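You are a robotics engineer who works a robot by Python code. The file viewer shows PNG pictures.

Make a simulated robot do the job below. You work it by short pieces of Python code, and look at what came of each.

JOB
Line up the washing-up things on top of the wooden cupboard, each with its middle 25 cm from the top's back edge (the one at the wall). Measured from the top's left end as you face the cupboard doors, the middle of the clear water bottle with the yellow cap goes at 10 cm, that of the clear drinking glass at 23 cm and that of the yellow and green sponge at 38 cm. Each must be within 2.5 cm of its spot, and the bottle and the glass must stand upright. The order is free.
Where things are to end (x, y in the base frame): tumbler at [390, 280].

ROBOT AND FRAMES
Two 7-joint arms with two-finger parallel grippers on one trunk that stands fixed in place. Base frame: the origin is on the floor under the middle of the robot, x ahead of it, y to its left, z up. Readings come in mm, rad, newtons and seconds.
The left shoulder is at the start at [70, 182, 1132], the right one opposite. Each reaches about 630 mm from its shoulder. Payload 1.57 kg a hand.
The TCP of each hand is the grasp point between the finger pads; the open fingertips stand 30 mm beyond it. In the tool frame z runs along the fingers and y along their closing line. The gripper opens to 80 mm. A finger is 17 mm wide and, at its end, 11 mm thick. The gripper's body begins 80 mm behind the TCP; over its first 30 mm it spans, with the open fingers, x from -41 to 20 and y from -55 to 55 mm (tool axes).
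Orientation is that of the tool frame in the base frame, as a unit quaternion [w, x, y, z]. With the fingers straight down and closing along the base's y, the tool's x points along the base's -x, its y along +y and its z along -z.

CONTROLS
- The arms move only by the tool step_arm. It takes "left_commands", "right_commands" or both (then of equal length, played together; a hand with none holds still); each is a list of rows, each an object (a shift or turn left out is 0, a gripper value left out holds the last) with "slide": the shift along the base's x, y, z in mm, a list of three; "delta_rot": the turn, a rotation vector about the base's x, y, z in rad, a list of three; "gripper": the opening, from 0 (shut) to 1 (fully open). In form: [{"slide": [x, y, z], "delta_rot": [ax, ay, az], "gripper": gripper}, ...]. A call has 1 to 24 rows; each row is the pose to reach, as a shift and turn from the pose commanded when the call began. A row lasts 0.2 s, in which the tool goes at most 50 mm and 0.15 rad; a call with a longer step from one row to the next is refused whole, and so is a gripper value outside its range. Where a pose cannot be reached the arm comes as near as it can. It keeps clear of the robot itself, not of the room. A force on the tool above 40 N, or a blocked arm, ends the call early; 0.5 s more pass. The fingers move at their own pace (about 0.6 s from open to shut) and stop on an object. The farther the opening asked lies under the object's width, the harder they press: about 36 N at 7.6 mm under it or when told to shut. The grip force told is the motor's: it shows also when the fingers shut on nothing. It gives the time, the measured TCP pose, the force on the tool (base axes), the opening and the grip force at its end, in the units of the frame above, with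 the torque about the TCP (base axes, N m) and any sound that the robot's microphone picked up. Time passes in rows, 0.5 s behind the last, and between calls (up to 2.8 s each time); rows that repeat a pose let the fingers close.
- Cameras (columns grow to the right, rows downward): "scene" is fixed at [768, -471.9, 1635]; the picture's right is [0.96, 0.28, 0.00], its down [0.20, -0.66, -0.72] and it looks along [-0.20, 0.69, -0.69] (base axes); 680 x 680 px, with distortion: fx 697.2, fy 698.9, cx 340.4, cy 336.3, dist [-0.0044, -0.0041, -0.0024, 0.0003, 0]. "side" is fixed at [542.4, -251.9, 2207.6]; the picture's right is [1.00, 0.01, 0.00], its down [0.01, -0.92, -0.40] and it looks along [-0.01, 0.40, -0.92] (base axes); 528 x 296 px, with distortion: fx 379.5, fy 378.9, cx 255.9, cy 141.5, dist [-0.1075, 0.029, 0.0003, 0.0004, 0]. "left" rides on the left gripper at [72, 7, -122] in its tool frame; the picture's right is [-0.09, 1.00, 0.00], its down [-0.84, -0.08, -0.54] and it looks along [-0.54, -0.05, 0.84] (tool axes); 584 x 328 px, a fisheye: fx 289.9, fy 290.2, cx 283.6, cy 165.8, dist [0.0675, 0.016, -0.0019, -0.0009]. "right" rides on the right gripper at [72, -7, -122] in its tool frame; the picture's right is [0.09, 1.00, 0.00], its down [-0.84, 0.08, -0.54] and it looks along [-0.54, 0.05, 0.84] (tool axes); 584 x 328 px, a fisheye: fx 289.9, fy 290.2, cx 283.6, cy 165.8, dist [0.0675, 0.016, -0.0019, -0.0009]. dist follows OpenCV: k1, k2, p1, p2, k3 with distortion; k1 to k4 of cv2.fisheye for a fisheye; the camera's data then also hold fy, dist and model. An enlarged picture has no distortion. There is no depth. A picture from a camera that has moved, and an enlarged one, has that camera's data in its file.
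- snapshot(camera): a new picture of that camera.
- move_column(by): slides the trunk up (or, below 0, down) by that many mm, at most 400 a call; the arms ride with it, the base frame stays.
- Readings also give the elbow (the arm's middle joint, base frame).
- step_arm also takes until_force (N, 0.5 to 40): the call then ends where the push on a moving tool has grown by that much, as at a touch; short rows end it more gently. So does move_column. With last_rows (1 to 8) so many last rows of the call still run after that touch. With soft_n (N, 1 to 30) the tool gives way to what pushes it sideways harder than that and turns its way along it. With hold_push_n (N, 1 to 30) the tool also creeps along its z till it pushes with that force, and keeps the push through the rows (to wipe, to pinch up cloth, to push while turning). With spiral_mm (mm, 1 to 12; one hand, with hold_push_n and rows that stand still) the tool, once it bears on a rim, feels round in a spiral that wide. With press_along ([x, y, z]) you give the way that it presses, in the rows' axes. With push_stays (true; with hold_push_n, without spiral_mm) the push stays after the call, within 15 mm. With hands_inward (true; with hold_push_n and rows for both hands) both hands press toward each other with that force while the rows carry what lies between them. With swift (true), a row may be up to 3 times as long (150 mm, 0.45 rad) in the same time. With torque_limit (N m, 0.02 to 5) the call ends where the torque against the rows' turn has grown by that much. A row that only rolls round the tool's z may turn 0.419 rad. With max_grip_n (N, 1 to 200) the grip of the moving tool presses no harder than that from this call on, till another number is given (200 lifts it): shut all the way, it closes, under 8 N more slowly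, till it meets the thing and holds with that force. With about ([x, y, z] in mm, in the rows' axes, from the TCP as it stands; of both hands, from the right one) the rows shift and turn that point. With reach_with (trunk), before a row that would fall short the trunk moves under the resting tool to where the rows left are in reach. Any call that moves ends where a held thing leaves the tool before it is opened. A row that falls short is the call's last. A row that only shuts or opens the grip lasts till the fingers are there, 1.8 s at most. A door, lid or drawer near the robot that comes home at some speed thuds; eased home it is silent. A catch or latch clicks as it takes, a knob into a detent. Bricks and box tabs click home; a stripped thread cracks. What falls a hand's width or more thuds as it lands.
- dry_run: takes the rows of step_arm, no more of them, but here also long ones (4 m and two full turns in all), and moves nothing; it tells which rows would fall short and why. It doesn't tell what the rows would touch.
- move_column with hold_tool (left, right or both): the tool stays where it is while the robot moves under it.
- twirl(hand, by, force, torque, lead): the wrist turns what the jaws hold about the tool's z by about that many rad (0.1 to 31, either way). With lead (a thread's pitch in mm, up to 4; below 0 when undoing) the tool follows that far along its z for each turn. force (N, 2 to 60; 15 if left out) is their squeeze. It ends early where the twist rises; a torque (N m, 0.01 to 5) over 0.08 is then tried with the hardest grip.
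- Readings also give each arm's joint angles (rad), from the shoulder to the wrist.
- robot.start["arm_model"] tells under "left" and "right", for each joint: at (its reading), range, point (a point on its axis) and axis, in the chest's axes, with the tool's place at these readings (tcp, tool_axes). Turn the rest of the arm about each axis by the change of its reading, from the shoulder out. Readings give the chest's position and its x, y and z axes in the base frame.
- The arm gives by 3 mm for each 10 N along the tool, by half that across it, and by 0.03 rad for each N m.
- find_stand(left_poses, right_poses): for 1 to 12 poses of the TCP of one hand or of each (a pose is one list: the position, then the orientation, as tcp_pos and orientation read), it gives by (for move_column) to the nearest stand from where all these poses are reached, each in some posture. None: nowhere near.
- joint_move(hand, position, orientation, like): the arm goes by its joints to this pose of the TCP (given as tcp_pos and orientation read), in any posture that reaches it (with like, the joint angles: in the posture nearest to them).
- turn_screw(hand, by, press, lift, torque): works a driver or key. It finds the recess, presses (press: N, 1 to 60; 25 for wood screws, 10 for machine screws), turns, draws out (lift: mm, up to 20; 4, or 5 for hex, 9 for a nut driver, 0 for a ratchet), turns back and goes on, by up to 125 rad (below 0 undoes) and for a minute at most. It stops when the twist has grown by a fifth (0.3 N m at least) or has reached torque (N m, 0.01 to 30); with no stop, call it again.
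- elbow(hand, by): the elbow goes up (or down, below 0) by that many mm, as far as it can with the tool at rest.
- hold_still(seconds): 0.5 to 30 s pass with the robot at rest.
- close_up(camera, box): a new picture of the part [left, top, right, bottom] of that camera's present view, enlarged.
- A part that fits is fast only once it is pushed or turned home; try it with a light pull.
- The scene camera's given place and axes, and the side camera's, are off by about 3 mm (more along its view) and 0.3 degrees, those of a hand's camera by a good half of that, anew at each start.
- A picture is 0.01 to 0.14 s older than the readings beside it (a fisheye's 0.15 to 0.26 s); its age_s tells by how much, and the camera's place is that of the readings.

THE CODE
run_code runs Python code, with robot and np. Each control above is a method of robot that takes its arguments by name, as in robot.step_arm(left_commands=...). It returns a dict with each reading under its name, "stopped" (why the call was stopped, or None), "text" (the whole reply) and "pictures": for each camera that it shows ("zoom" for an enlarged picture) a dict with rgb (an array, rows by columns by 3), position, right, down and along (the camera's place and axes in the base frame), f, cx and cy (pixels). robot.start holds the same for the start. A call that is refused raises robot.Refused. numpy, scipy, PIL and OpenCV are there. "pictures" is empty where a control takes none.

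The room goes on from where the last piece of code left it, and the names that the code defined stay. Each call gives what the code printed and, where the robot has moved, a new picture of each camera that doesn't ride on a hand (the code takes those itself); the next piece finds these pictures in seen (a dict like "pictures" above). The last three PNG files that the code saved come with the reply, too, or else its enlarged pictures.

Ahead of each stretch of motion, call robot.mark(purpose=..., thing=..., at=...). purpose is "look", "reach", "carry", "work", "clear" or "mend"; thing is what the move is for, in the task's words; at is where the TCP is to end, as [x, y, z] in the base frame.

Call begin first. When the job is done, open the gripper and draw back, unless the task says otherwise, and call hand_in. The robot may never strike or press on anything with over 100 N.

Request:
begin()

```text
The code runs in /workdir/runs/start0.
time: 0.0
left_tcp_pos: [264.2, 339.2, 1058.7]
left_orientation: [0.001, -0.001, 1.0, 0.0]
left_wrist_force: [0.8, -0.3, -0.4]
left_ft_torque: [-0.02, 0.0, -0.02]
left_opening: 79.8
left_gripper_force: 0.0
left_joint angles: [0.253, 2.028, 0.037, 1.89, 2.091, -1.703, 0.305]
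left_elbow: [64.7, 378.3, 1232.4]
right_tcp_pos: [273.9, 52.6, 1067.4]
right_orientation: [-0.001, -0.001, 1.0, 0.0]
right_wrist_force: [-0.4, 0.3, -0.5]
right_ft_torque: [0.04, 0.02, 0.01]
right_opening: 79.9
right_gripper_force: 0.0
right_joint angles: [1.941, -0.077, -1.283, 1.485, -1.213, 1.841, -1.477]
right_elbow: [269.2, -143.9, 1215.1]
trunk travel left (down, up): [-770.0, 170.0]
chest position: [2.8, 2.8, 1131.8]
chest axes: [[1.0, 0.0004, -0.0018], [-0.0004, 1.0, -0.002], [0.0018, 0.002, 1.0]]
at 0 s; pictures: scene, side
```

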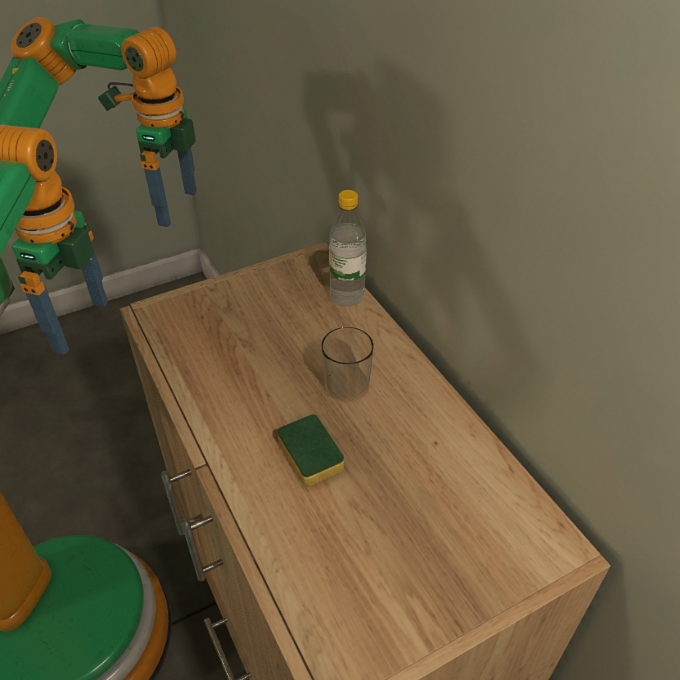

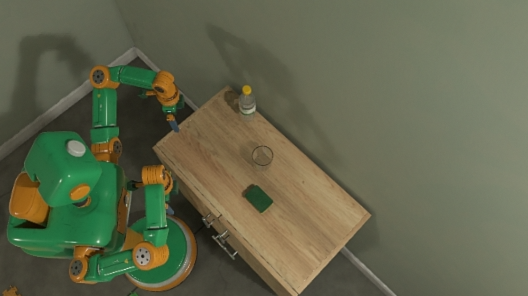

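```python
import cv2, json
from PIL import Image
S=robot.start
print({k:(v if k!='pictures' else None) for k,v in S.items() if k!='text'})
for c,p in S['pictures'].items():
    print(c,{k:(v if k!='rgb' else v.shape) for k,v in p.items()})
z1=robot.close_up(camera='scene',box=[270,170,430,330])
z2=robot.close_up(camera='scene',box=[250,310,430,490])
z3=robot.close_up(camera='side',box=[140,70,380,296])
for z in (z1,z2,z3):
    print({k:(v if k!='rgb' else v.shape) for k,v in z['pictures']['zoom'].items()})
```

```text
{'stopped': None, 'time': 0.0, 'left_tcp_pos': [264.2, 339.2, 1058.7], 'left_orientation': [0.001, -0.001, 1.0, 0.0], 'left_wrist_force': [0.8, -0.3, -0.4], 'left_ft_torque': [-0.02, 0.0, -0.02], 'left_opening': 79.8, 'left_gripper_force': 0.0, 'left_joint angles': [0.253, 2.028, 0.037, 1.89, 2.091, -1.703, 0.305], 'left_elbow': [64.7, 378.3, 1232.4], 'right_tcp_pos': [273.9, 52.6, 1067.4], 'right_orientation': [-0.001, -0.001, 1.0, 0.0], 'right_wrist_force': [-0.4, 0.3, -0.5], 'right_ft_torque': [0.04, 0.02, 0.01], 'right_opening': 79.9, 'right_gripper_force': 0.0, 'right_joint angles': [1.941, -0.077, -1.283, 1.485, -1.213, 1.841, -1.477], 'right_elbow': [269.2, -143.9, 1215.1], 'trunk travel left (down, up)': [-770.0, 170.0], 'chest position': [2.8, 2.8, 1131.8], 'chest axes': [[1.0, 0.0004, -0.0018], [-0.0004, 1.0, -0.002], [0.0018, 0.002, 1.0]], 'pictures': None, 'arm_model': {'left': {'at': [0.2529, 2.02772, 0.03648, 1.88984, 2.09073, -1.70344, 0.30543], 'range': [[-1.15192, 2.96706], [-0.40143, 2.56563], [-2.56563, 2.56563], [0.03491, 2.51327], [-2.86234, 2.86234], [-2.00713, 2.00713], [-3.00197, 3.00197]], 'point': [[67.9, 127.5, 0.2], [67.9, 179.7, 0.3], [60.6, 238.5, 28.4], [65.1, 375.1, 100.3], [130.5, 374.9, 120.1], [260.1, 334.2, 138.5], [260.3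, 334.4, 83.5]], 'axis': [[0.0, -1.0, -0.002], [0.9677, -0.0005, 0.252], [0.1112, -0.8966, -0.4287], [0.2612, 0.4426, -0.8578], [-0.9453, 0.297, -0.1347], [-0.2992, -0.9542, -0.0042], [-0.0035, -0.0033, 1.0]], 'slides': [False, False, False, False, False, False, False], 'tcp': [260.8, 334.9, -71.5], 'tool_axes': [[-1.0, -0.0015, -0.0035], [-0.0015, 1.0, 0.0033], [0.0035, 0.0033, -1.0]]}, 'right': {'at': [1.94046, -0.07645, -1.28247, 1.48597, -1.21265, 1.84062, -1.4762], 'range': [[-1.15192, 2.96706], [-0.40143, 2.56563], [-2.56563, 2.56563], [0.03491, 2.51327], [-2.86234, 2.86234], [-2.00713, 2.00713], [-3.00197, 3.00197]], 'point': [[67.9, -132.1, -0.3], [67.9, -184.3, -0.4], [128.8, -179.4, 23.3], [267.0, -146.4, 84.0], [282.1, -84.7, 109.0], [269.5, 46.7, 146.1], [269.6, 46.9, 91.1]], 'axis': [[0.0, -1.0, -0.002], [0.363, 0.0019, -0.9318], [0.9291, 0.0757, 0.362], [-0.3277, -0.2853, 0.9007], [-0.0922, 0.9584, 0.2701], [-0.9955, -0.0949, -0.0031], [0.0027, 0.004, -1.0]], 'slides': [False, False, False, False, False, False, False], 'tcp': [270.0, 47.5, -63.9], 'tool_axes': [[-1.0, -0.0005, -0.0027], [-0.0005, 1.0, 0.004], [0.0027, 0.004, -1.0]]}}}
scene {'position': array([ 768. , -471.9, 1635. ]), 'right': array([0.9589, 0.2838, 0.    ]), 'down': array([ 0.1966, -0.6641, -0.7213]), 'along': array([-0.2047,  0.6917, -0.6926]), 'f': 697.2, 'cx': 340.4, 'cy': 336.3, 'fy': 698.9, 'dist': array([-0.0044, -0.0041, -0.0024,  0.0003,  0.    ]), 'model': 'radial', 'age_s': 0.027, 'rgb': (680, 680, 3)}
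right {'position': array([ 202.3,   46.7, 1188.7]), 'right': array([-0.0912,  0.9959,  0.    ]), 'down': array([0.8387, 0.0768, 0.5391]), 'along': array([ 0.5369,  0.0492, -0.8422]), 'f': 289.9, 'cx': 283.6, 'cy': 165.8, 'fy': 290.2, 'dist': array([ 0.0675,  0.016 , -0.0019, -0.0009]), 'model': 'fisheye', 'age_s': 0.184, 'rgb': (328, 584, 3)}
left {'position': array([ 191.8,  347.5, 1182.5]), 'right': array([ 9.100e-02,  9.958e-01, -1.000e-04]), 'down': array([ 0.837 , -0.0765,  0.5417]), 'along': array([ 0.5394, -0.0493, -0.8405]), 'f': 289.9, 'cx': 283.6, 'cy': 165.8, 'fy': 290.2, 'dist': array([ 0.0675,  0.016 , -0.0019, -0.0009]), 'model': 'fisheye', 'age_s': 0.238, 'rgb': (328, 584, 3)}
side {'position': array([ 542.4, -251.9, 2207.6]), 'right': array([0.9999, 0.0126, 0.    ]), 'down': array([ 0.0115, -0.9178, -0.3968]), 'along': array([-0.005 ,  0.3967, -0.9179]), 'f': 379.5, 'cx': 255.9, 'cy': 141.5, 'fy': 378.9, 'dist': array([-0.1075,  0.029 ,  0.0003,  0.0004,  0.    ]), 'model': 'radial', 'age_s': 0.041, 'rgb': (296, 528, 3)}
{'position': array([ 768. , -471.9, 1635. ]), 'right': array([0.9589, 0.2838, 0.    ]), 'down': array([ 0.1966, -0.6641, -0.7213]), 'along': array([-0.2047,  0.6917, -0.6926]), 'f': 2963.0, 'cx': 299.0, 'cy': 705.2, 'age_s': 0.027, 'rgb': (680, 680, 3)}
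{'position': array([ 768. , -471.9, 1635. ]), 'right': array([0.9589, 0.2838, 0.    ]), 'down': array([ 0.1966, -0.6641, -0.7213]), 'along': array([-0.2047,  0.6917, -0.6926]), 'f': 2630.3, 'cx': 341.4, 'cy': 99.4, 'age_s': 0.027, 'rgb': (680, 680, 3)}
{'position': array([ 542.4, -251.9, 2207.6]), 'right': array([0.9999, 0.0126, 0.    ]), 'down': array([ 0.0115, -0.9178, -0.3968]), 'along': array([-0.005 ,  0.3967, -0.9179]), 'f': 484.5, 'cx': 258.5, 'cy': 92.8, 'age_s': 0.041, 'rgb': (296, 528, 3)}
at 0 s; pictures: 002_zoom.png, 003_zoom.png, 004_zoom.png
```

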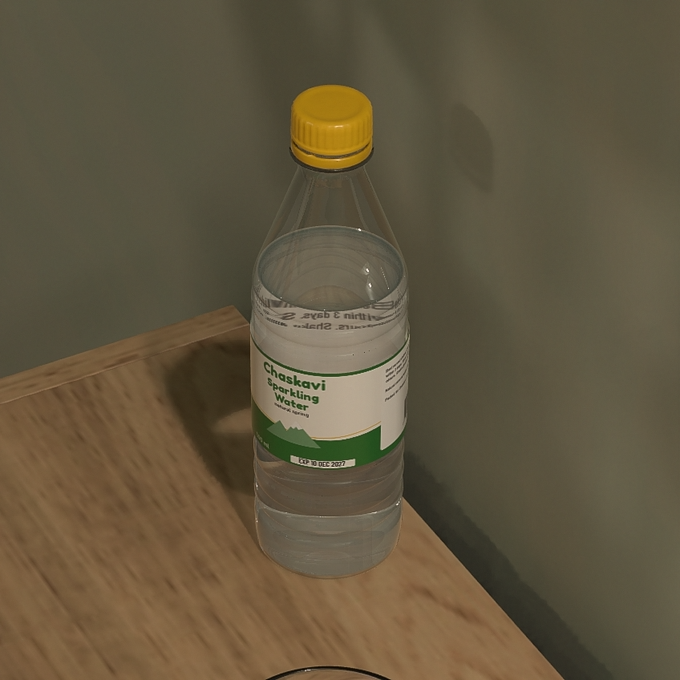

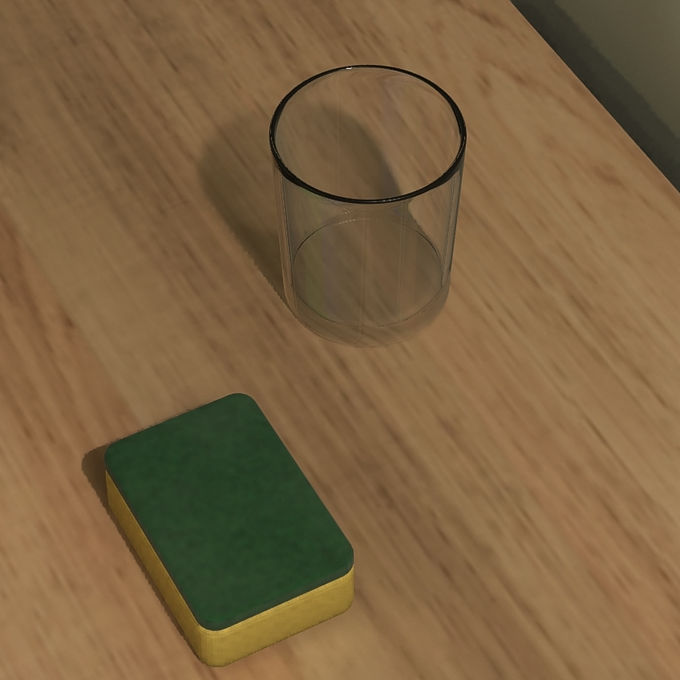

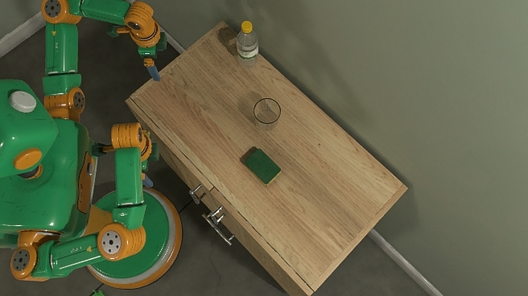

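```python
def ray(p,u,v):
    if 'dist' in p and p.get('model') in('radial','fisheye'):
        K=np.array([[p['f'],0,p['cx']],[0,p['fy'],p['cy']],[0,0,1]])
        pt=np.array([[[u,v]]],float)
        if p['model']=='fisheye': x,y=cv2.fisheye.undistortPoints(pt,K,np.array(p['dist'],float))[0,0]
        else: x,y=cv2.undistortPoints(pt,K,np.array(p['dist'],float))[0,0]
    else:
        x=(u-p['cx'])/p['f'];y=(v-p['cy'])/p.get('fy',p['f'])
    d=x*np.array(p['right'])+y*np.array(p['down'])+np.array(p['along'])
    return np.array(p['position'],float),d/np.linalg.norm(d)
def onz(p,u,v,z):
    o,d=ray(p,u,v);return o+d*(z-o[2])/d[2]
def tri(*obs):
    A=np.zeros((3,3));b=np.zeros(3);R=[ray(*o) for o in obs]
    for o,d in R:
        M=np.eye(3)-np.outer(d,d);A+=M;b+=M@o
    X=np.linalg.solve(A,b)
    return X,[round(float(np.linalg.norm(np.cross(X-o,d))),1) for o,d in R]
def proj(p,X):
    X=np.atleast_2d(np.array(X,float))-np.array(p['position'])
    C=np.stack([X@np.array(p['right']),X@np.array(p['down']),X@np.array(p['along'])],1)
    if 'dist' in p and p.get('model') in('radial','fisheye'):
        K=np.array([[p['f'],0,p['cx']],[0,p['fy'],p['cy']],[0,0,1]])
        if p['model']=='fisheye': return cv2.fisheye.projectPoints(C[None],np.zeros(3),np.zeros(3),K,np.array(p['dist'],float))[0].reshape(-1,2)
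        return cv2.projectPoints(C,np.zeros(3),np.zeros(3),K,np.array(p['dist'],float))[0].reshape(-1,2)
    return np.stack([C[:,0]/C[:,2]*p['f']+p['cx'],C[:,1]/C[:,2]*p.get('fy',p['f'])+p['cy']],1)
def save(p,name,s=1):
    im=Image.fromarray(np.asarray(p['rgb'] if isinstance(p,dict) else p).astype('uint8'))
    if s!=1: im=im.resize((int(im.width*s),int(im.height*s)),Image.LANCZOS)
    im.save(name)
def zoom(c,box): return robot.close_up(camera=c,box=box)['pictures']['zoom']
np.set_printoptions(precision=1,suppress=True)
P=S['pictures'];Z1=z1['pictures']['zoom'];Z2=z2['pictures']['zoom'];Z3=z3['pictures']['zoom']
save(P['left'],'l.png',2);save(P['right'],'r.png',2)
print('back right',tri((P['scene'],610,566),(P['side'],371,215)))
print('back left',tri((Z1,233,305),(Z3,223,20)))
print('front left',tri((P['scene'],121,309),(Z3,125,101)))
print('cap',tri((Z1,332,104),(Z3,246.5,25)))
print('rim',tri((Z2,368,133),(Z3,267,111)))
print('sponge',tri((Z2,229,508),(Z3,262,165)))
```

```text
back right (array([980.8,  64.4, 777.4]), [0.9, 0.9])
back left (array([409.7, 629.5, 789.6]), [0.6, 0.6])
front left (array([112.4, 328.2, 788.1]), [0.4, 0.4])
cap (array([ 499.5,  477.7, 1009.4]), [0.8, 0.8])
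rim (array([561.3, 263.1, 882.8]), [0.5, 0.5])
sponge (array([547.6, 120. , 809.2]), [0.5, 0.5])
at 0 s; pictures: l.png, r.png
```

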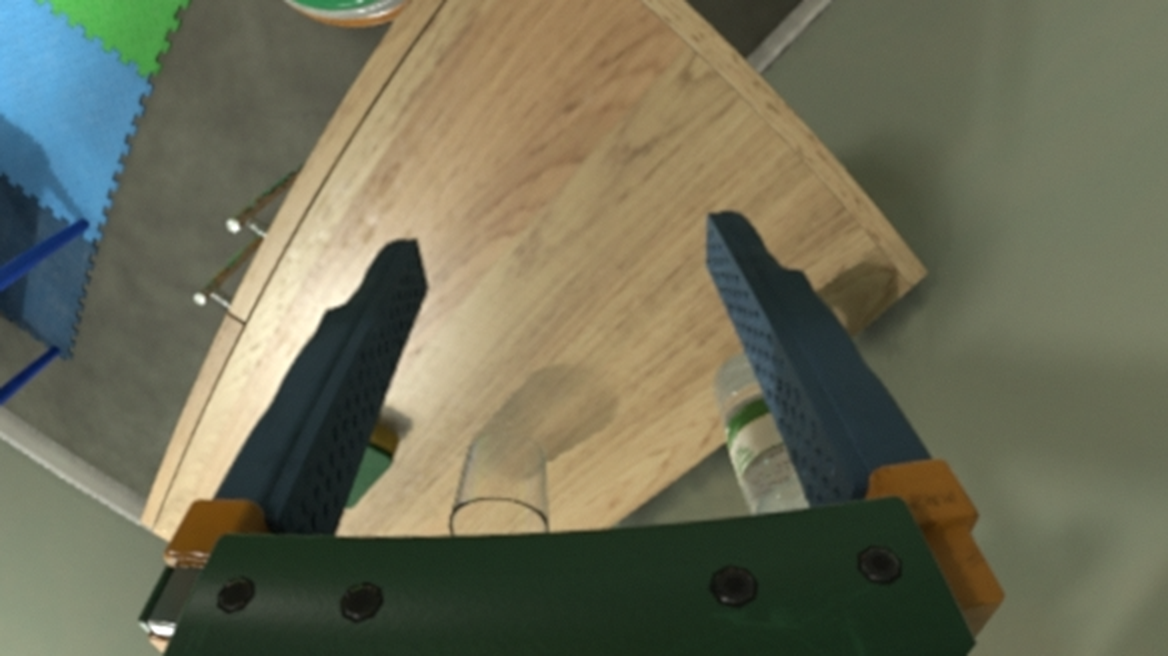

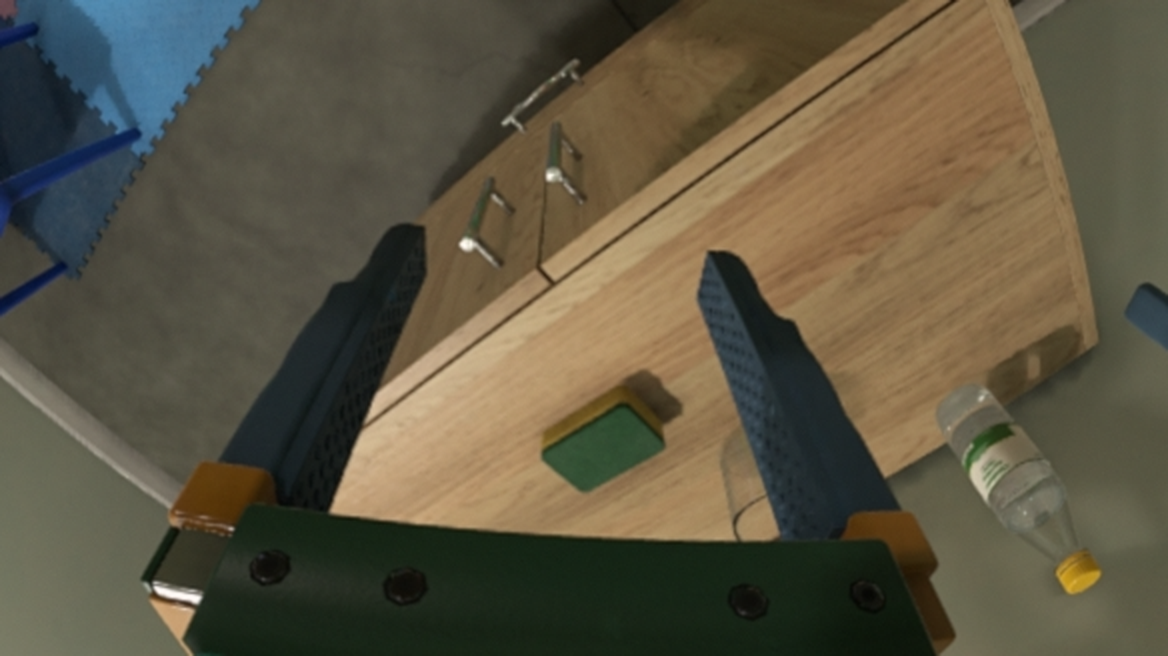

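```python
zs={}
zs['s_bl']=zoom('scene',[270,190,384,304])
zs['s_fl']=zoom('scene',[70,250,184,364])
zs['s_br']=zoom('scene',[550,510,664,624])
zs['d_bl']=zoom('side',[190,70,278,120])
zs['d_fl']=zoom('side',[120,122,208,172])
zs['d_br']=zoom('side',[320,190,408,240])
zs['d_gl']=zoom('side',[220,130,308,180])
zs['d_sp']=zoom('side',[215,175,303,225])
zs['d_fr']=zoom('side',[255,246,343,296])
save(np.hstack([zs[k]['rgb'] for k in('s_bl','s_fl','s_br')]),'a.png')
save(np.vstack([np.hstack([zs[k]['rgb'] for k in('d_bl','d_fl','d_br')]),np.hstack([zs[k]['rgb'] for k in('d_gl','d_sp','d_fr')])]),'b.png')
```

```text
at 0 s; pictures: b.png
```

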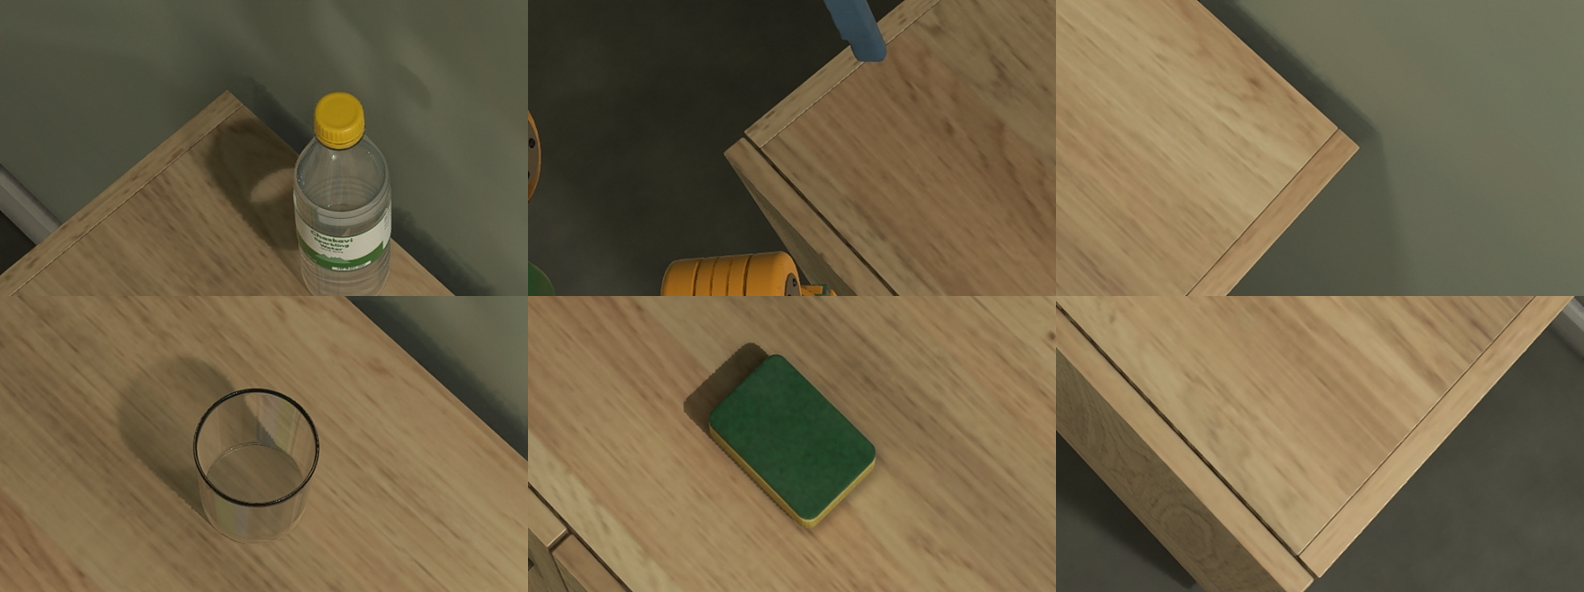

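View /workdir/runs/start0/a.png

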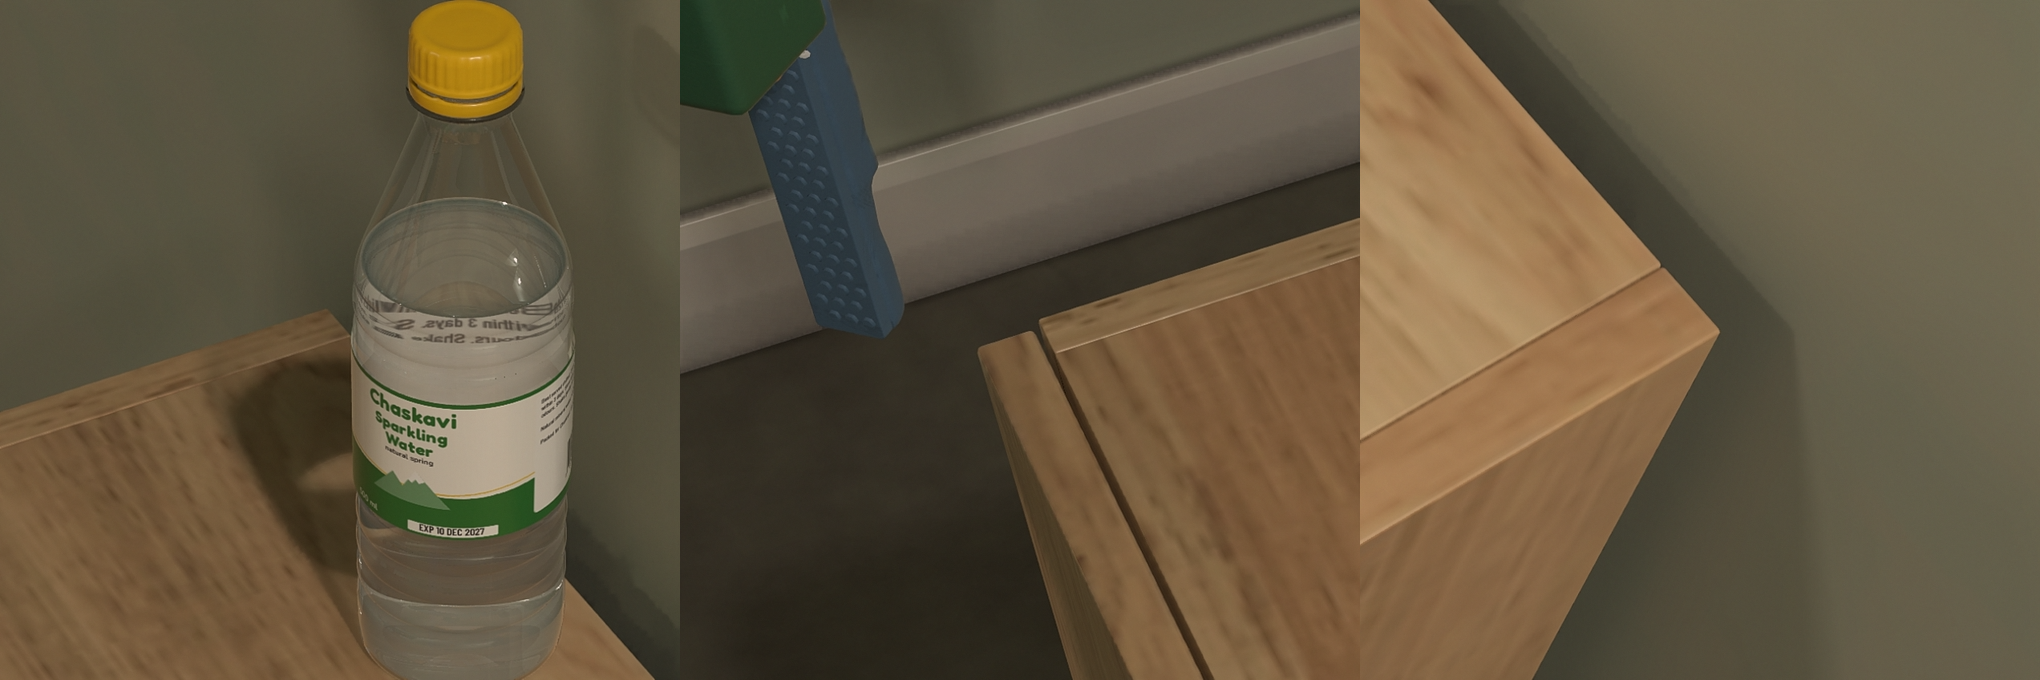

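```python
BL=tri((zs['s_bl'],327,309),(zs['d_bl'],228,90),(P['left'],927/2-.25,272/2-.25),(P['right'],1098/2-.25,343/2-.25));print('BL',BL)
print('BL2',tri((zs['s_bl'],327,309),(zs['d_bl'],228,90)))
FL=tri((zs['s_fl'],1039-680,320),(zs['d_fl'],744-528,133));print('FL',FL)
BR=tri((zs['s_br'],1719-1360,331),(zs['d_br'],1359-1056,147));print('BR',BR)
print('door gap',tri((P['scene'],207,464),(zs['d_sp'],569-528,533-296),(P['right'],553/2-.25,285/2-.25)))
for z in (778,782,786):
    print(z,[onz(*a,z) for a in [(zs['s_bl'],327,309),(zs['d_bl'],228,90),(zs['s_fl'],359,320),(zs['d_fl'],216,133),(zs['s_br'],359,331),(zs['d_br'],303,147),(zs['d_fr'],1320-1056,578-296)]])
print('cap',tri((Z1,332,104),(zs['d_bl'],339.5,111),(P['right'],1080/2,575/2)))
print('cap',tri((Z1,332,104),(zs['d_bl'],339.5,111)))
G=tri((Z2,368,133.5),(zs['d_gl'],256.5,447-296));print('rim',G)
zr=G[0][2]
print('rim dia',np.linalg.norm(onz(Z2,269,134,zr)-onz(Z2,467,134,zr)),np.linalg.norm(onz(zs['d_gl'],193,151,zr)-onz(zs['d_gl'],320,151,zr)))
print('sponge',tri((Z2,229,508),(zs['d_sp'],792.5-528,437-296),(P['right'],604/2,447/2)))
zl=zoom('left',[190,160,340,280]);zr_=zoom('right',[250,170,400,270]);zb=zoom('right',[400,180,584,310])
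```

```text
BL (array([411. , 624.2, 795.2]), [1.5, 2.2, 2.7, 4.6])
BL2 (array([408.8, 628.5, 789.7]), [0.5, 0.5])
FL (array([125.8, 340.7, 793.8]), [0.1, 0.1])
BR (array([980.7,  63.3, 780.5]), [0.6, 0.6])
door gap (array([409.3,  53.9, 796.8]), [1.5, 1.4, 1.3])
778 [array([404.2, 644.1, 778. ]), array([407.3, 635.5, 778. ]), array([113.8, 356.2, 778. ]), array([121. , 347.3, 778. ]), array([982. ,  65.1, 778. ]), array([980.9,  63.7, 778. ]), array([ 695.8, -223.7,  778. ])]
782 [array([405.9, 638.9, 782. ]), array([407.6, 633. , 782. ]), array([116.8, 352.3, 782. ]), array([122.2, 345.6, 782. ]), array([981. ,  62.6, 782. ]), array([979.6,  62.8, 782. ]), array([ 695.4, -223.8,  782. ])]
786 [array([407.6, 633.7, 786. ]), array([408. , 630.5, 786. ]), array([119.9, 348.4, 786. ]), array([123.4, 343.9, 786. ]), array([980. ,  60.1, 786. ]), array([978.4,  62. , 786. ]), array([ 694.9, -223.9,  786. ])]
cap (array([ 501.4,  474.4, 1010.1]), [1.6, 2.9, 4.2])
cap (array([ 499.9,  477.5, 1009.7]), [0.4, 0.4])
rim (array([561.7, 263.7, 882.3]), [0.0, 0.0])
rim dia 80.70851876090964 80.64708722855592
sponge (array([550.5, 111.1, 822.9]), [1.0, 1.3, 0.6])
at 0 s; pictures: 014_zoom.png, 015_zoom.png, 016_zoom.png
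```

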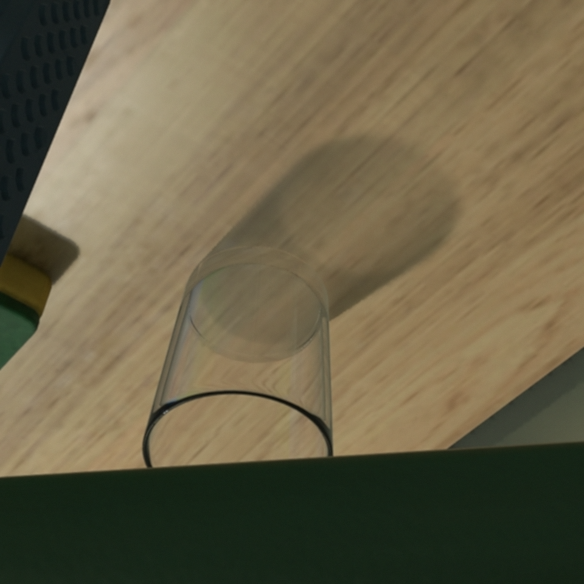

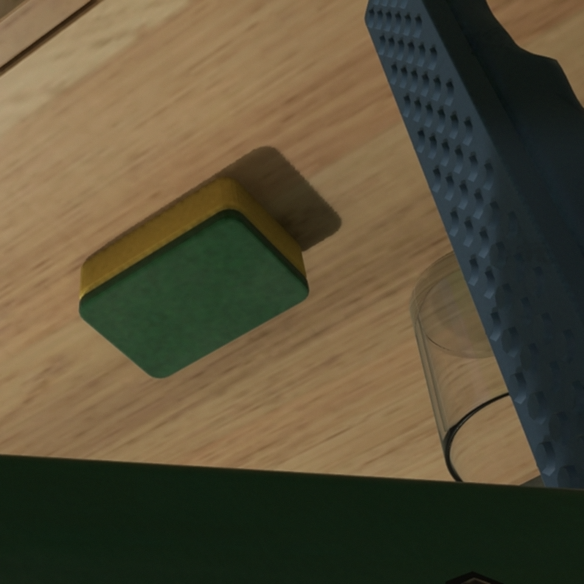

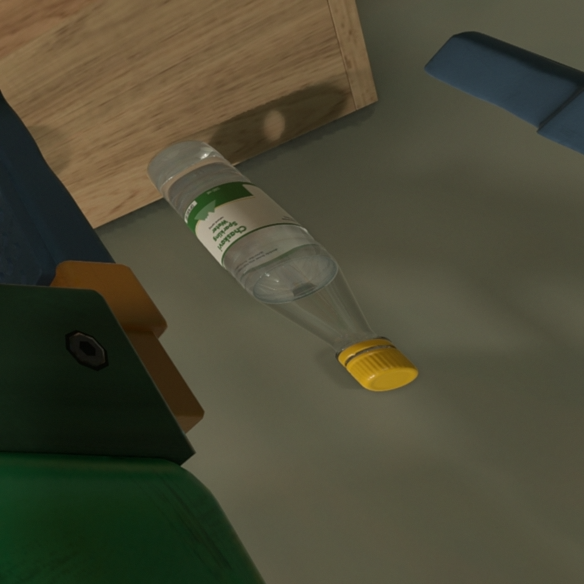

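```python
zs['l_bl']=zoom('left',[420,100,500,180])
zs['l_gap']=zoom('left',[80,95,160,175])
zs['r_gap']=zoom('right',[220,70,300,150])
zs['s_gap']=zoom('scene',[150,440,264,554])
zs['d_gap']=zoom('side',[180,200,268,250])
zs['r_bl']=zoom('right',[504,130,584,210])
def pad(a,h=680,w=680):
    o=np.zeros((h,w,3),'uint8');o[:a.shape[0],:a.shape[1]]=a;return o
save(np.vstack([np.hstack([pad(zs[k]['rgb']) for k in('l_bl','l_gap','r_gap')]),np.hstack([pad(zs[k]['rgb']) for k in('r_bl','s_gap','d_gap')])]),'c.png')
```

```text
at 0 s; pictures: none, as the robot has not moved
```

View /workdir/runs/start0/c.png

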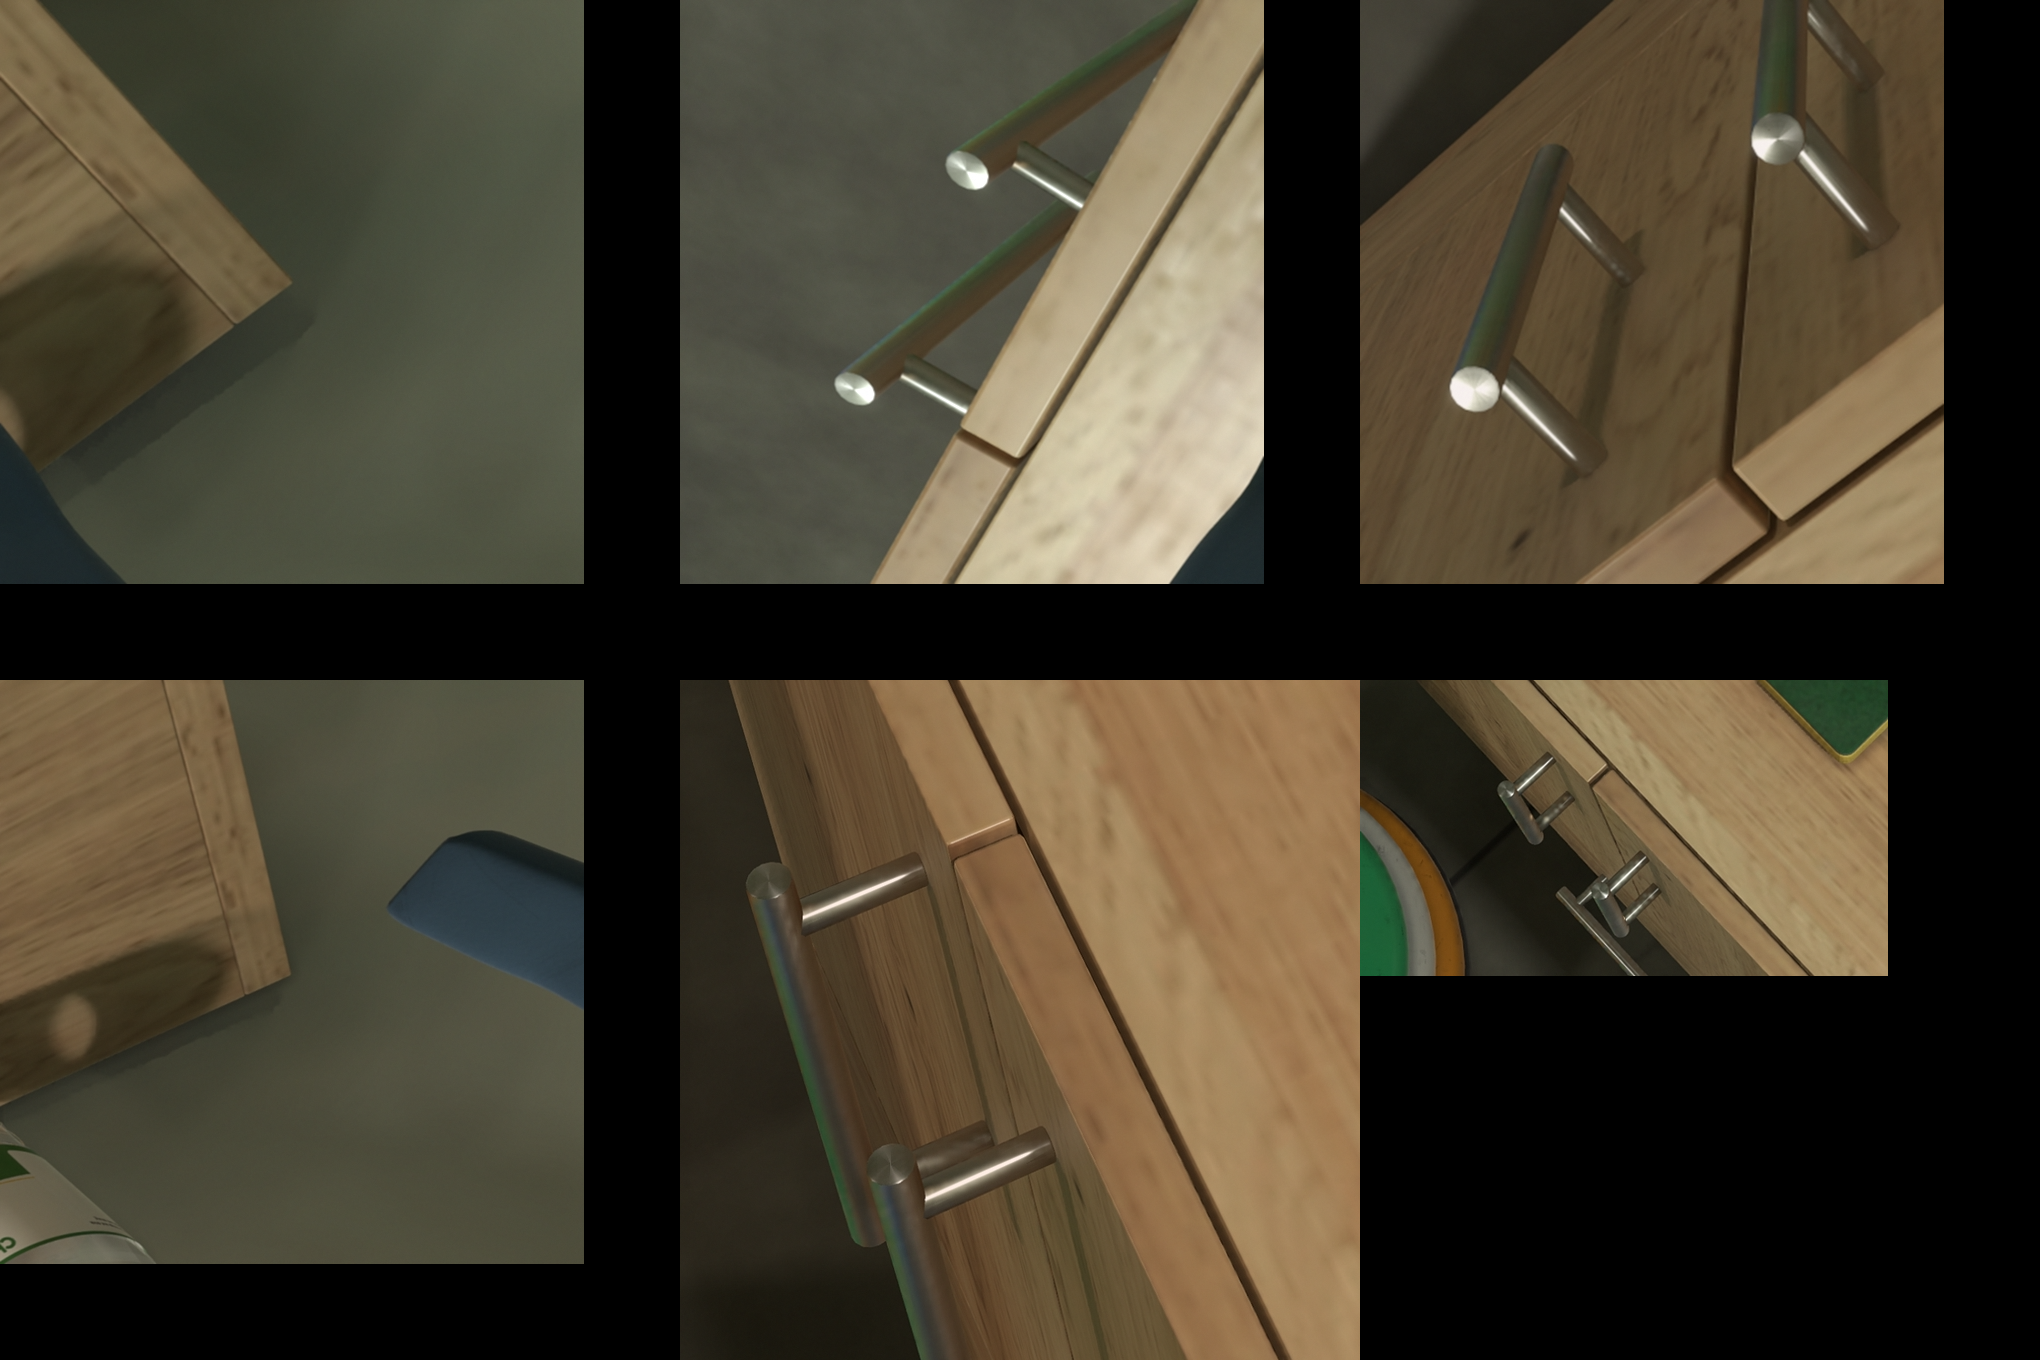

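```python
from scipy.optimize import least_squares
from scipy.spatial.transform import Rotation as Rot
obs={
'BL':[('scene',zs['s_bl'],327,309),('side',zs['d_bl'],228,90),('left',zs['l_bl'],292,283),('right',zs['r_bl'],291,974-680)],
'FL':[('scene',zs['s_fl'],358,320),('side',zs['d_fl'],216,133)],
'BR':[('scene',zs['s_br'],359,331),('side',zs['d_br'],303,147)],
'FR':[('side',zs['d_fr'],264,282)],
'h1':[('scene',zs['s_gap'],768-680,881-680),('side',zs['d_gap'],1505.5-1360,789-680),('left',zs['l_gap'],967-680,170),('right',zs['r_gap'],1778-1360,138.5)],
'h2':[('scene',zs['s_gap'],890-680,1165-680),('side',zs['d_gap'],1601-1360,888-680),('left',zs['l_gap'],854.5-680,388.5),('right',zs['r_gap'],1475-1360,389)],
'cap':[('scene',Z1,332,104),('side',zs['d_bl'],339.5,111),('right',zb,390,378)],
'rim':[('scene',Z2,368,133.5),('side',zs['d_gl'],256.5,151)],
'sp':[('scene',Z2,229,507),('side',zs['d_sp'],264.5,141),('right',zr_,195,295)],
}
cams=['scene','side','left','right']
free=['h1','h2','cap','rim','sp']
def unpack(x):
    C={c:(x[6*i:6*i+3],x[6*i+3:6*i+6]) for i,c in enumerate(cams)}
    bx,by,z,a,L,D=x[24:30]
    e=np.array([np.cos(a),np.sin(a),0]);n=np.array([np.sin(a),-np.cos(a),0]);B=np.array([bx,by,z])
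    X={'BL':B,'BR':B+L*e,'FL':B+D*n,'FR':B+L*e+D*n}
    for i,k in enumerate(free): X[k]=x[30+3*i:33+3*i]
    return C,X,e,n
rays={k:[(c,)+ray(p,u,v) for c,p,u,v in o] for k,o in obs.items()}
def res(x):
    C,X,e,n=unpack(x);r=[]
    for k,o in rays.items():
        for c,p0,d in o:
            d2=Rot.from_rotvec(C[c][1]).apply(d)
            r+=list(np.cross(X[k]-p0-C[c][0],d2)/(0.5 if k not in('cap','sp','rim') else 0.9))
    for c in cams:
        s=1 if c in('scene','side') else .6
        r+=list(C[c][0]/(3*s))+list(C[c][1]/(0.004*s))
    r.append((X['h1'][2]-X['h2'][2])/.3)
    return np.array(r)
x0=np.r_[np.zeros(24),410,625,792,-.78,800,400,np.concatenate([tri(*[o[1:] for o in obs[k]])[0] for k in free])]
sol=least_squares(res,x0,x_scale='jac');C,X,e,n=unpack(sol.x)
print(sol.cost,{c:(C[c][0],np.degrees(C[c][1])*10) for c in cams});print(X,np.degrees(sol.x[27]),sol.x[28:30])
print('sd',np.sqrt(np.diag(np.linalg.inv(sol.jac.T@sol.jac)))[24:])
T={k:X['BL']+d*e+250*n for k,d in(('bottle',100),('glass',230),('sponge',380))};print(T)
def fix(p,c):
    q=dict(p);R=Rot.from_rotvec(C[c][1])
    q['position']=np.array(p['position'])+C[c][0]
    for k in('right','down','along'): q[k]=R.apply(np.array(p[k]))
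    return q
```

```text
16.19231711581626 {'scene': (array([-0.9,  3.4, -0.8]), array([1.2, 0.5, 1.1])), 'side': (array([-1. , -0.5,  2.7]), array([-0.6,  0.3, -1.6])), 'left': (array([ 3.4, -0.3, -3.1]), array([ 0.5, -0.7, -0.2])), 'right': (array([-2.7, -0.8,  2.4]), array([0.4, 0. , 1. ]))}
{'BL': array([409.6, 620.7, 801.1]), 'BR': array([973.9,  56. , 801.1]), 'FL': array([127.1, 338.4, 801.1]), 'FR': array([ 691.4, -226.3,  801.1]), 'h1': array([334.9,  48.6, 755. ]), 'h2': array([400.8, -16.8, 755. ]), 'cap': array([ 500. ,  472.5, 1016.5]), 'rim': array([561.3, 258.7, 892.6]), 'sp': array([549. , 110.9, 827.5])} -45.01748263208587 [798.3 399.4]
sd [1.6 2.3 2.3 0.  2.1 1.1 1.4 1.4 2.  1.4 1.4 2.  1.6 2.1 1.9 1.6 2.2 3.1
 1.5 1.5 2.2]
{'bottle': array([303.5, 373.2, 801.1]), 'glass': array([395.4, 281.3, 801.1]), 'sponge': array([501.4, 175.2, 801.1])}
at 0 s; pictures: none, as the robot has not moved
```

```python
zt=800.5
Z1f=fix(Z1,'scene');Z2f=fix(Z2,'scene');zlf=fix(zl,'left');zrf=fix(zr_,'right');zbf=fix(zb,'right');dgl=fix(zs['d_gl'],'side');dsp=fix(zs['d_sp'],'side');dbl=fix(zs['d_bl'],'side')
def circ(c,r,z): 
    a=np.linspace(0,2*np.pi,60);return np.stack([c[0]+r*np.cos(a),c[1]+r*np.sin(a),np.full(60,z)],1)
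def draw(p,curves,col=(255,0,0)):
    im=np.ascontiguousarray(p['rgb']).astype('uint8').copy()
    for c in curves:
        for u,v in proj(p,c):
            if abs(u)<5000 and abs(v)<5000: cv2.circle(im,(int(round(u)),int(round(v))),1,col,-1)
    return im
g=X['rim'];b=X['cap']
print('rim dia',np.linalg.norm(onz(Z2f,269,134,g[2])-onz(Z2f,467,134,g[2])))
# sponge edges
for nm,pts in dict(a=[(112,445),(228,395)],b=[(254,402),(351,547)],c=[(346,574),(223,629)],d=[(199,622),(106,467)]).items():
    q=[onz(Z2f,u,v,827.5) for u,v in pts];d=q[1]-q[0];print(nm,q,np.degrees(np.arctan2(d[1],d[0])))
cv=[circ(g,39.8,g[2]),circ(g,36,zt),circ(b,15,b[2]),circ(b,31,zt+10),circ(b,32,zt+125)]
save(np.vstack([np.hstack([pad(draw(p,cv)) for p in(Z1f,Z2f)]),np.hstack([pad(draw(p,cv),584) for p in(zbf,zlf)])]),'d.png')
```

```text
rim dia 79.6810949870825
a [array([495.9, 127.5, 827.5]), array([531.4, 164.4, 827.5])] 46.186781015331384
b [array([542.4, 164. , 827.5]), array([599.2, 107.3, 827.5])] -44.94994676987627
c [array([600.9,  94.9, 827.5]), array([564.6,  58.5, 827.5])] -134.86485994245987
d [array([555.2,  58.9, 827.5]), array([497.5, 116.7, 827.5])] 134.96161733446618
at 0 s; pictures: d.png
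```

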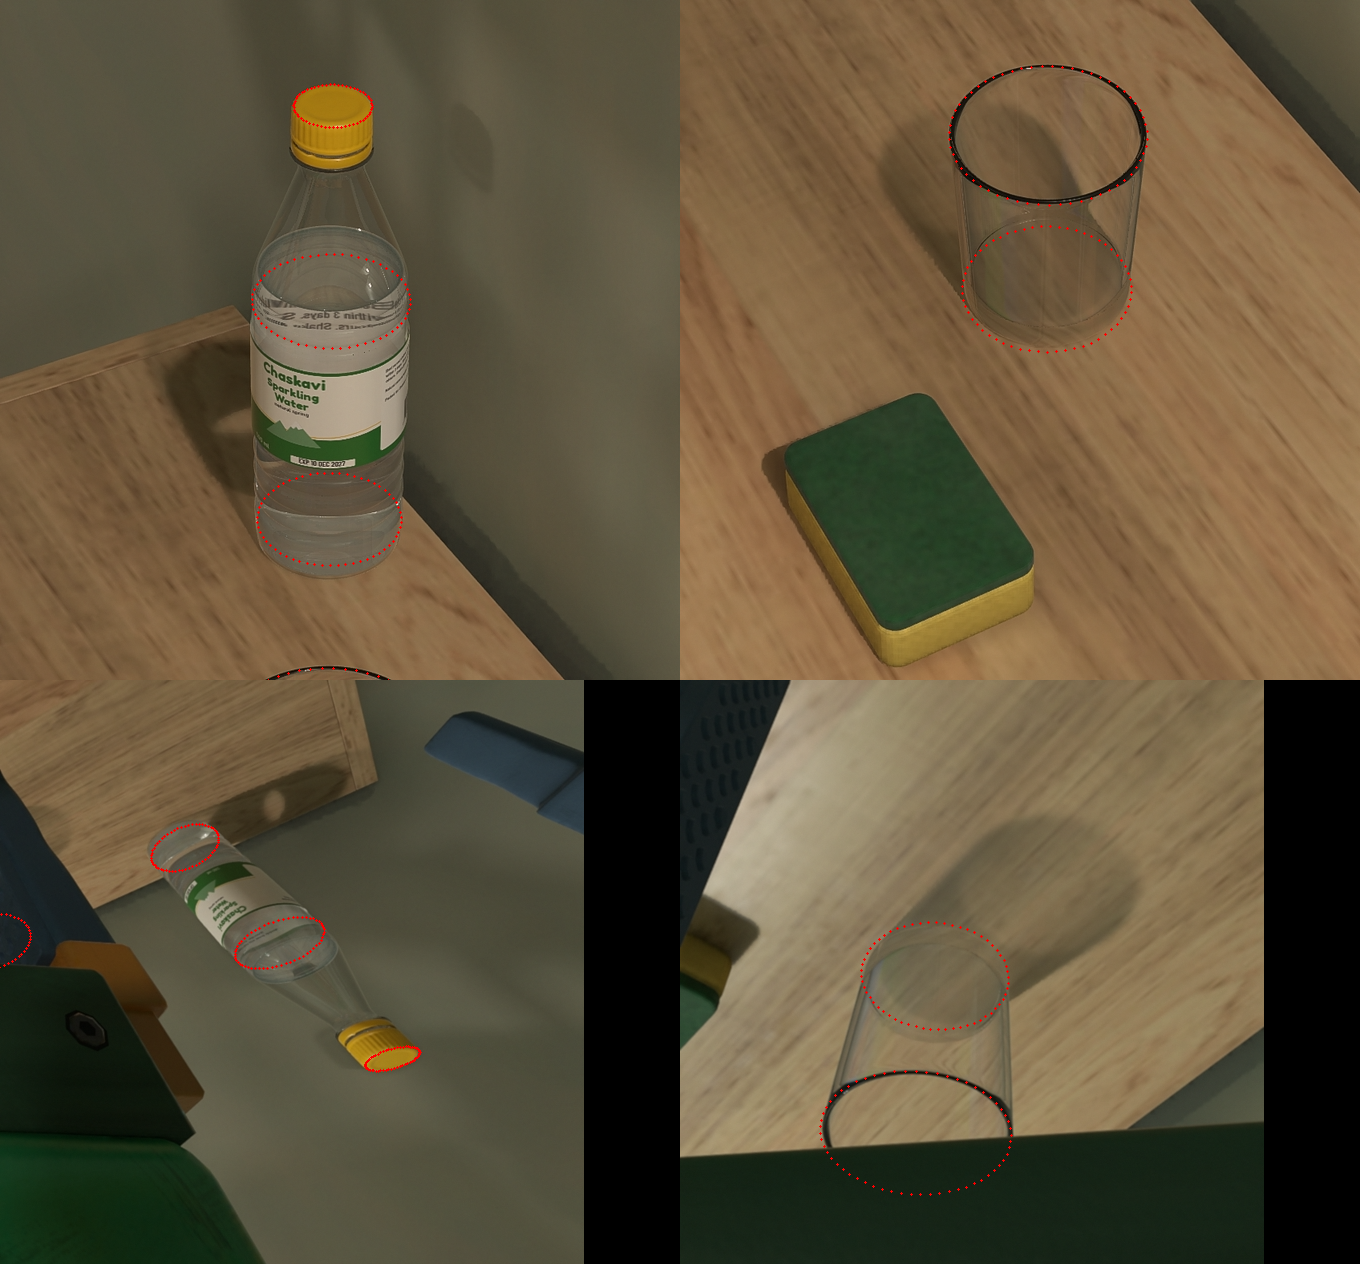

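```python
def RM(phi,th,roll=0):
    p,t=np.radians([phi,th])
    z=np.array([np.sin(t)*np.cos(p),np.sin(t)*np.sin(p),-np.cos(t)]);y=np.array([-np.sin(p),np.cos(p),0])
    R=Rot.from_matrix(np.stack([np.cross(y,z),y,z],1))
    return Rot.from_rotvec(np.radians(roll)*np.array([np.cos(p),np.sin(p),0]))*R
def Q(R): q=R.as_quat();return [float(q[3]),float(q[0]),float(q[1]),float(q[2])]
def RQ(q): return Rot.from_quat([q[1],q[2],q[3],q[0]])
def cup(a,d,z): p=X['BL']+a*e+d*n;return np.array([p[0],p[1],z])
def tocup(p): d=np.array([p[0],p[1],0])-X['BL'];return np.array([d@e,d@n])
def hv(phi): p=np.radians(phi);return np.array([np.cos(p),np.sin(p),0])
up=np.array([0,0,1.])
cur=[np.array(S['left_tcp_pos']),RQ(S['left_orientation'])]
def rows(poses):
    o=[]
    for q in poses:
        r={'slide':[float(v) for v in q[0]-cur[0]],'delta_rot':[float(v) for v in (q[1]*cur[1].inv()).as_rotvec()]}
        if len(q)>2 and q[2] is not None: r['gripper']=float(q[2])
        o.append(r)
    return o
sp=np.array([548.5,111.3,0]);gl=np.array([561.3,258.7,0]);bo=np.array([499.7,472.5,0])
print(tocup(sp),tocup(gl),tocup(bo))
for ts in (35,40,45):
  for pb in (40,0,75):
    K=[(sp-12*e+up*880,RM(-45,ts)),(sp-12*e+up*835,RM(-45,ts)),(cup(368,253,835),RM(-45,ts)),(cup(368,253,940),RM(-45,ts)),
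       (gl-38.5*hv(75)+up*935,RM(-15,27)),(gl-38.5*hv(75)+up*888,RM(-15,27)),(cup(229,252,888)-38.5*hv(75),RM(-15,27)),(cup(229,252,990)-38.5*hv(75),RM(-15,27)),
       (bo+up*1050-45*hv(40),RM(40,40)),(bo+up*1007,RM(40,40)),(cup(100,252,1007),RM(pb,40))]
    print(ts,pb,robot.dry_run(left_commands=rows(K))['text'])
  print(robot.find_stand(left_poses=[[float(v) for v in p]+Q(R) for p,R in K])['text'])
zh=zoom('scene',[70,20,240,240]);zh2=zoom('scene',[0,170,150,370])
```

```text
[458.5 261.8] [363.3 148.6] [168.5  41. ]
35 40 left hand would fall short: row 1, 2, 3, 4, 5, 6, 11 (row 1: joint 1, 2 at its end (1 is at the shoulder); short by 66.0 mm and 0.157 rad; the last pose is in reach with the trunk moved by -50.0 mm; with reach_with the robot looks for a place from which the rows are in reach)
35 0 left hand would fall short: row 1, 2, 3, 4, 5, 6 (row 1: joint 1, 2 at its end (1 is at the shoulder); short by 66.0 mm and 0.157 rad; another posture of the arm reaches the last pose; with reach_with the robot looks for a place from which the rows are in reach)
35 75 left hand would fall short: row 1, 2, 3, 4, 5, 6 (row 1: joint 1, 2 at its end (1 is at the shoulder); short by 66.0 mm and 0.157 rad; another posture of the arm reaches the last pose; with reach_with the robot looks for a place from which the rows are in reach)
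by: None
40 40 left hand would fall short: row 1, 2, 3, 4, 5, 6, 11 (row 1: joint 1, 2 at its end (1 is at the shoulder); short by 58.0 mm and 0.14 rad; the last pose is in reach with the trunk moved by -50.0 mm; with reach_with the robot looks for a place from which the rows are in reach)
40 0 left hand would fall short: row 1, 2, 3, 4, 5, 6 (row 1: joint 1, 2 at its end (1 is at the shoulder); short by 58.0 mm and 0.14 rad; another posture of the arm reaches the last pose; with reach_with the robot looks for a place from which the rows are in reach)
40 75 left hand would fall short: row 1, 2, 3, 4, 5, 6 (row 1: joint 1, 2 at its end (1 is at the shoulder); short by 58.0 mm and 0.14 rad; another posture of the arm reaches the last pose; with reach_with the robot looks for a place from which the rows are in reach)
by: 0.0
45 40 left hand would fall short: row 1, 2, 3, 4, 5, 6, 11 (row 1: joint 1, 2 at its end (1 is at the shoulder); short by 56.0 mm and 0.157 rad; the last pose is in reach with the trunk moved by -50.0 mm; with reach_with the robot looks for a place from which the rows are in reach)
45 0 left hand would fall short: row 1, 2, 3, 4, 5, 6 (row 1: joint 1, 2 at its end (1 is at the shoulder); short by 56.0 mm and 0.157 rad; another posture of the arm reaches the last pose; with reach_with the robot looks for a place from which the rows are in reach)
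45 75 left hand would fall short: row 1, 2, 3, 4, 5, 6 (row 1: joint 1, 2 at its end (1 is at the shoulder); short by 56.0 mm and 0.157 rad; another posture of the arm reaches the last pose; with reach_with the robot looks for a place from which the rows are in reach)
by: 0.0
at 0 s; pictures: scene, side, 035_zoom.png, 036_zoom.png
```

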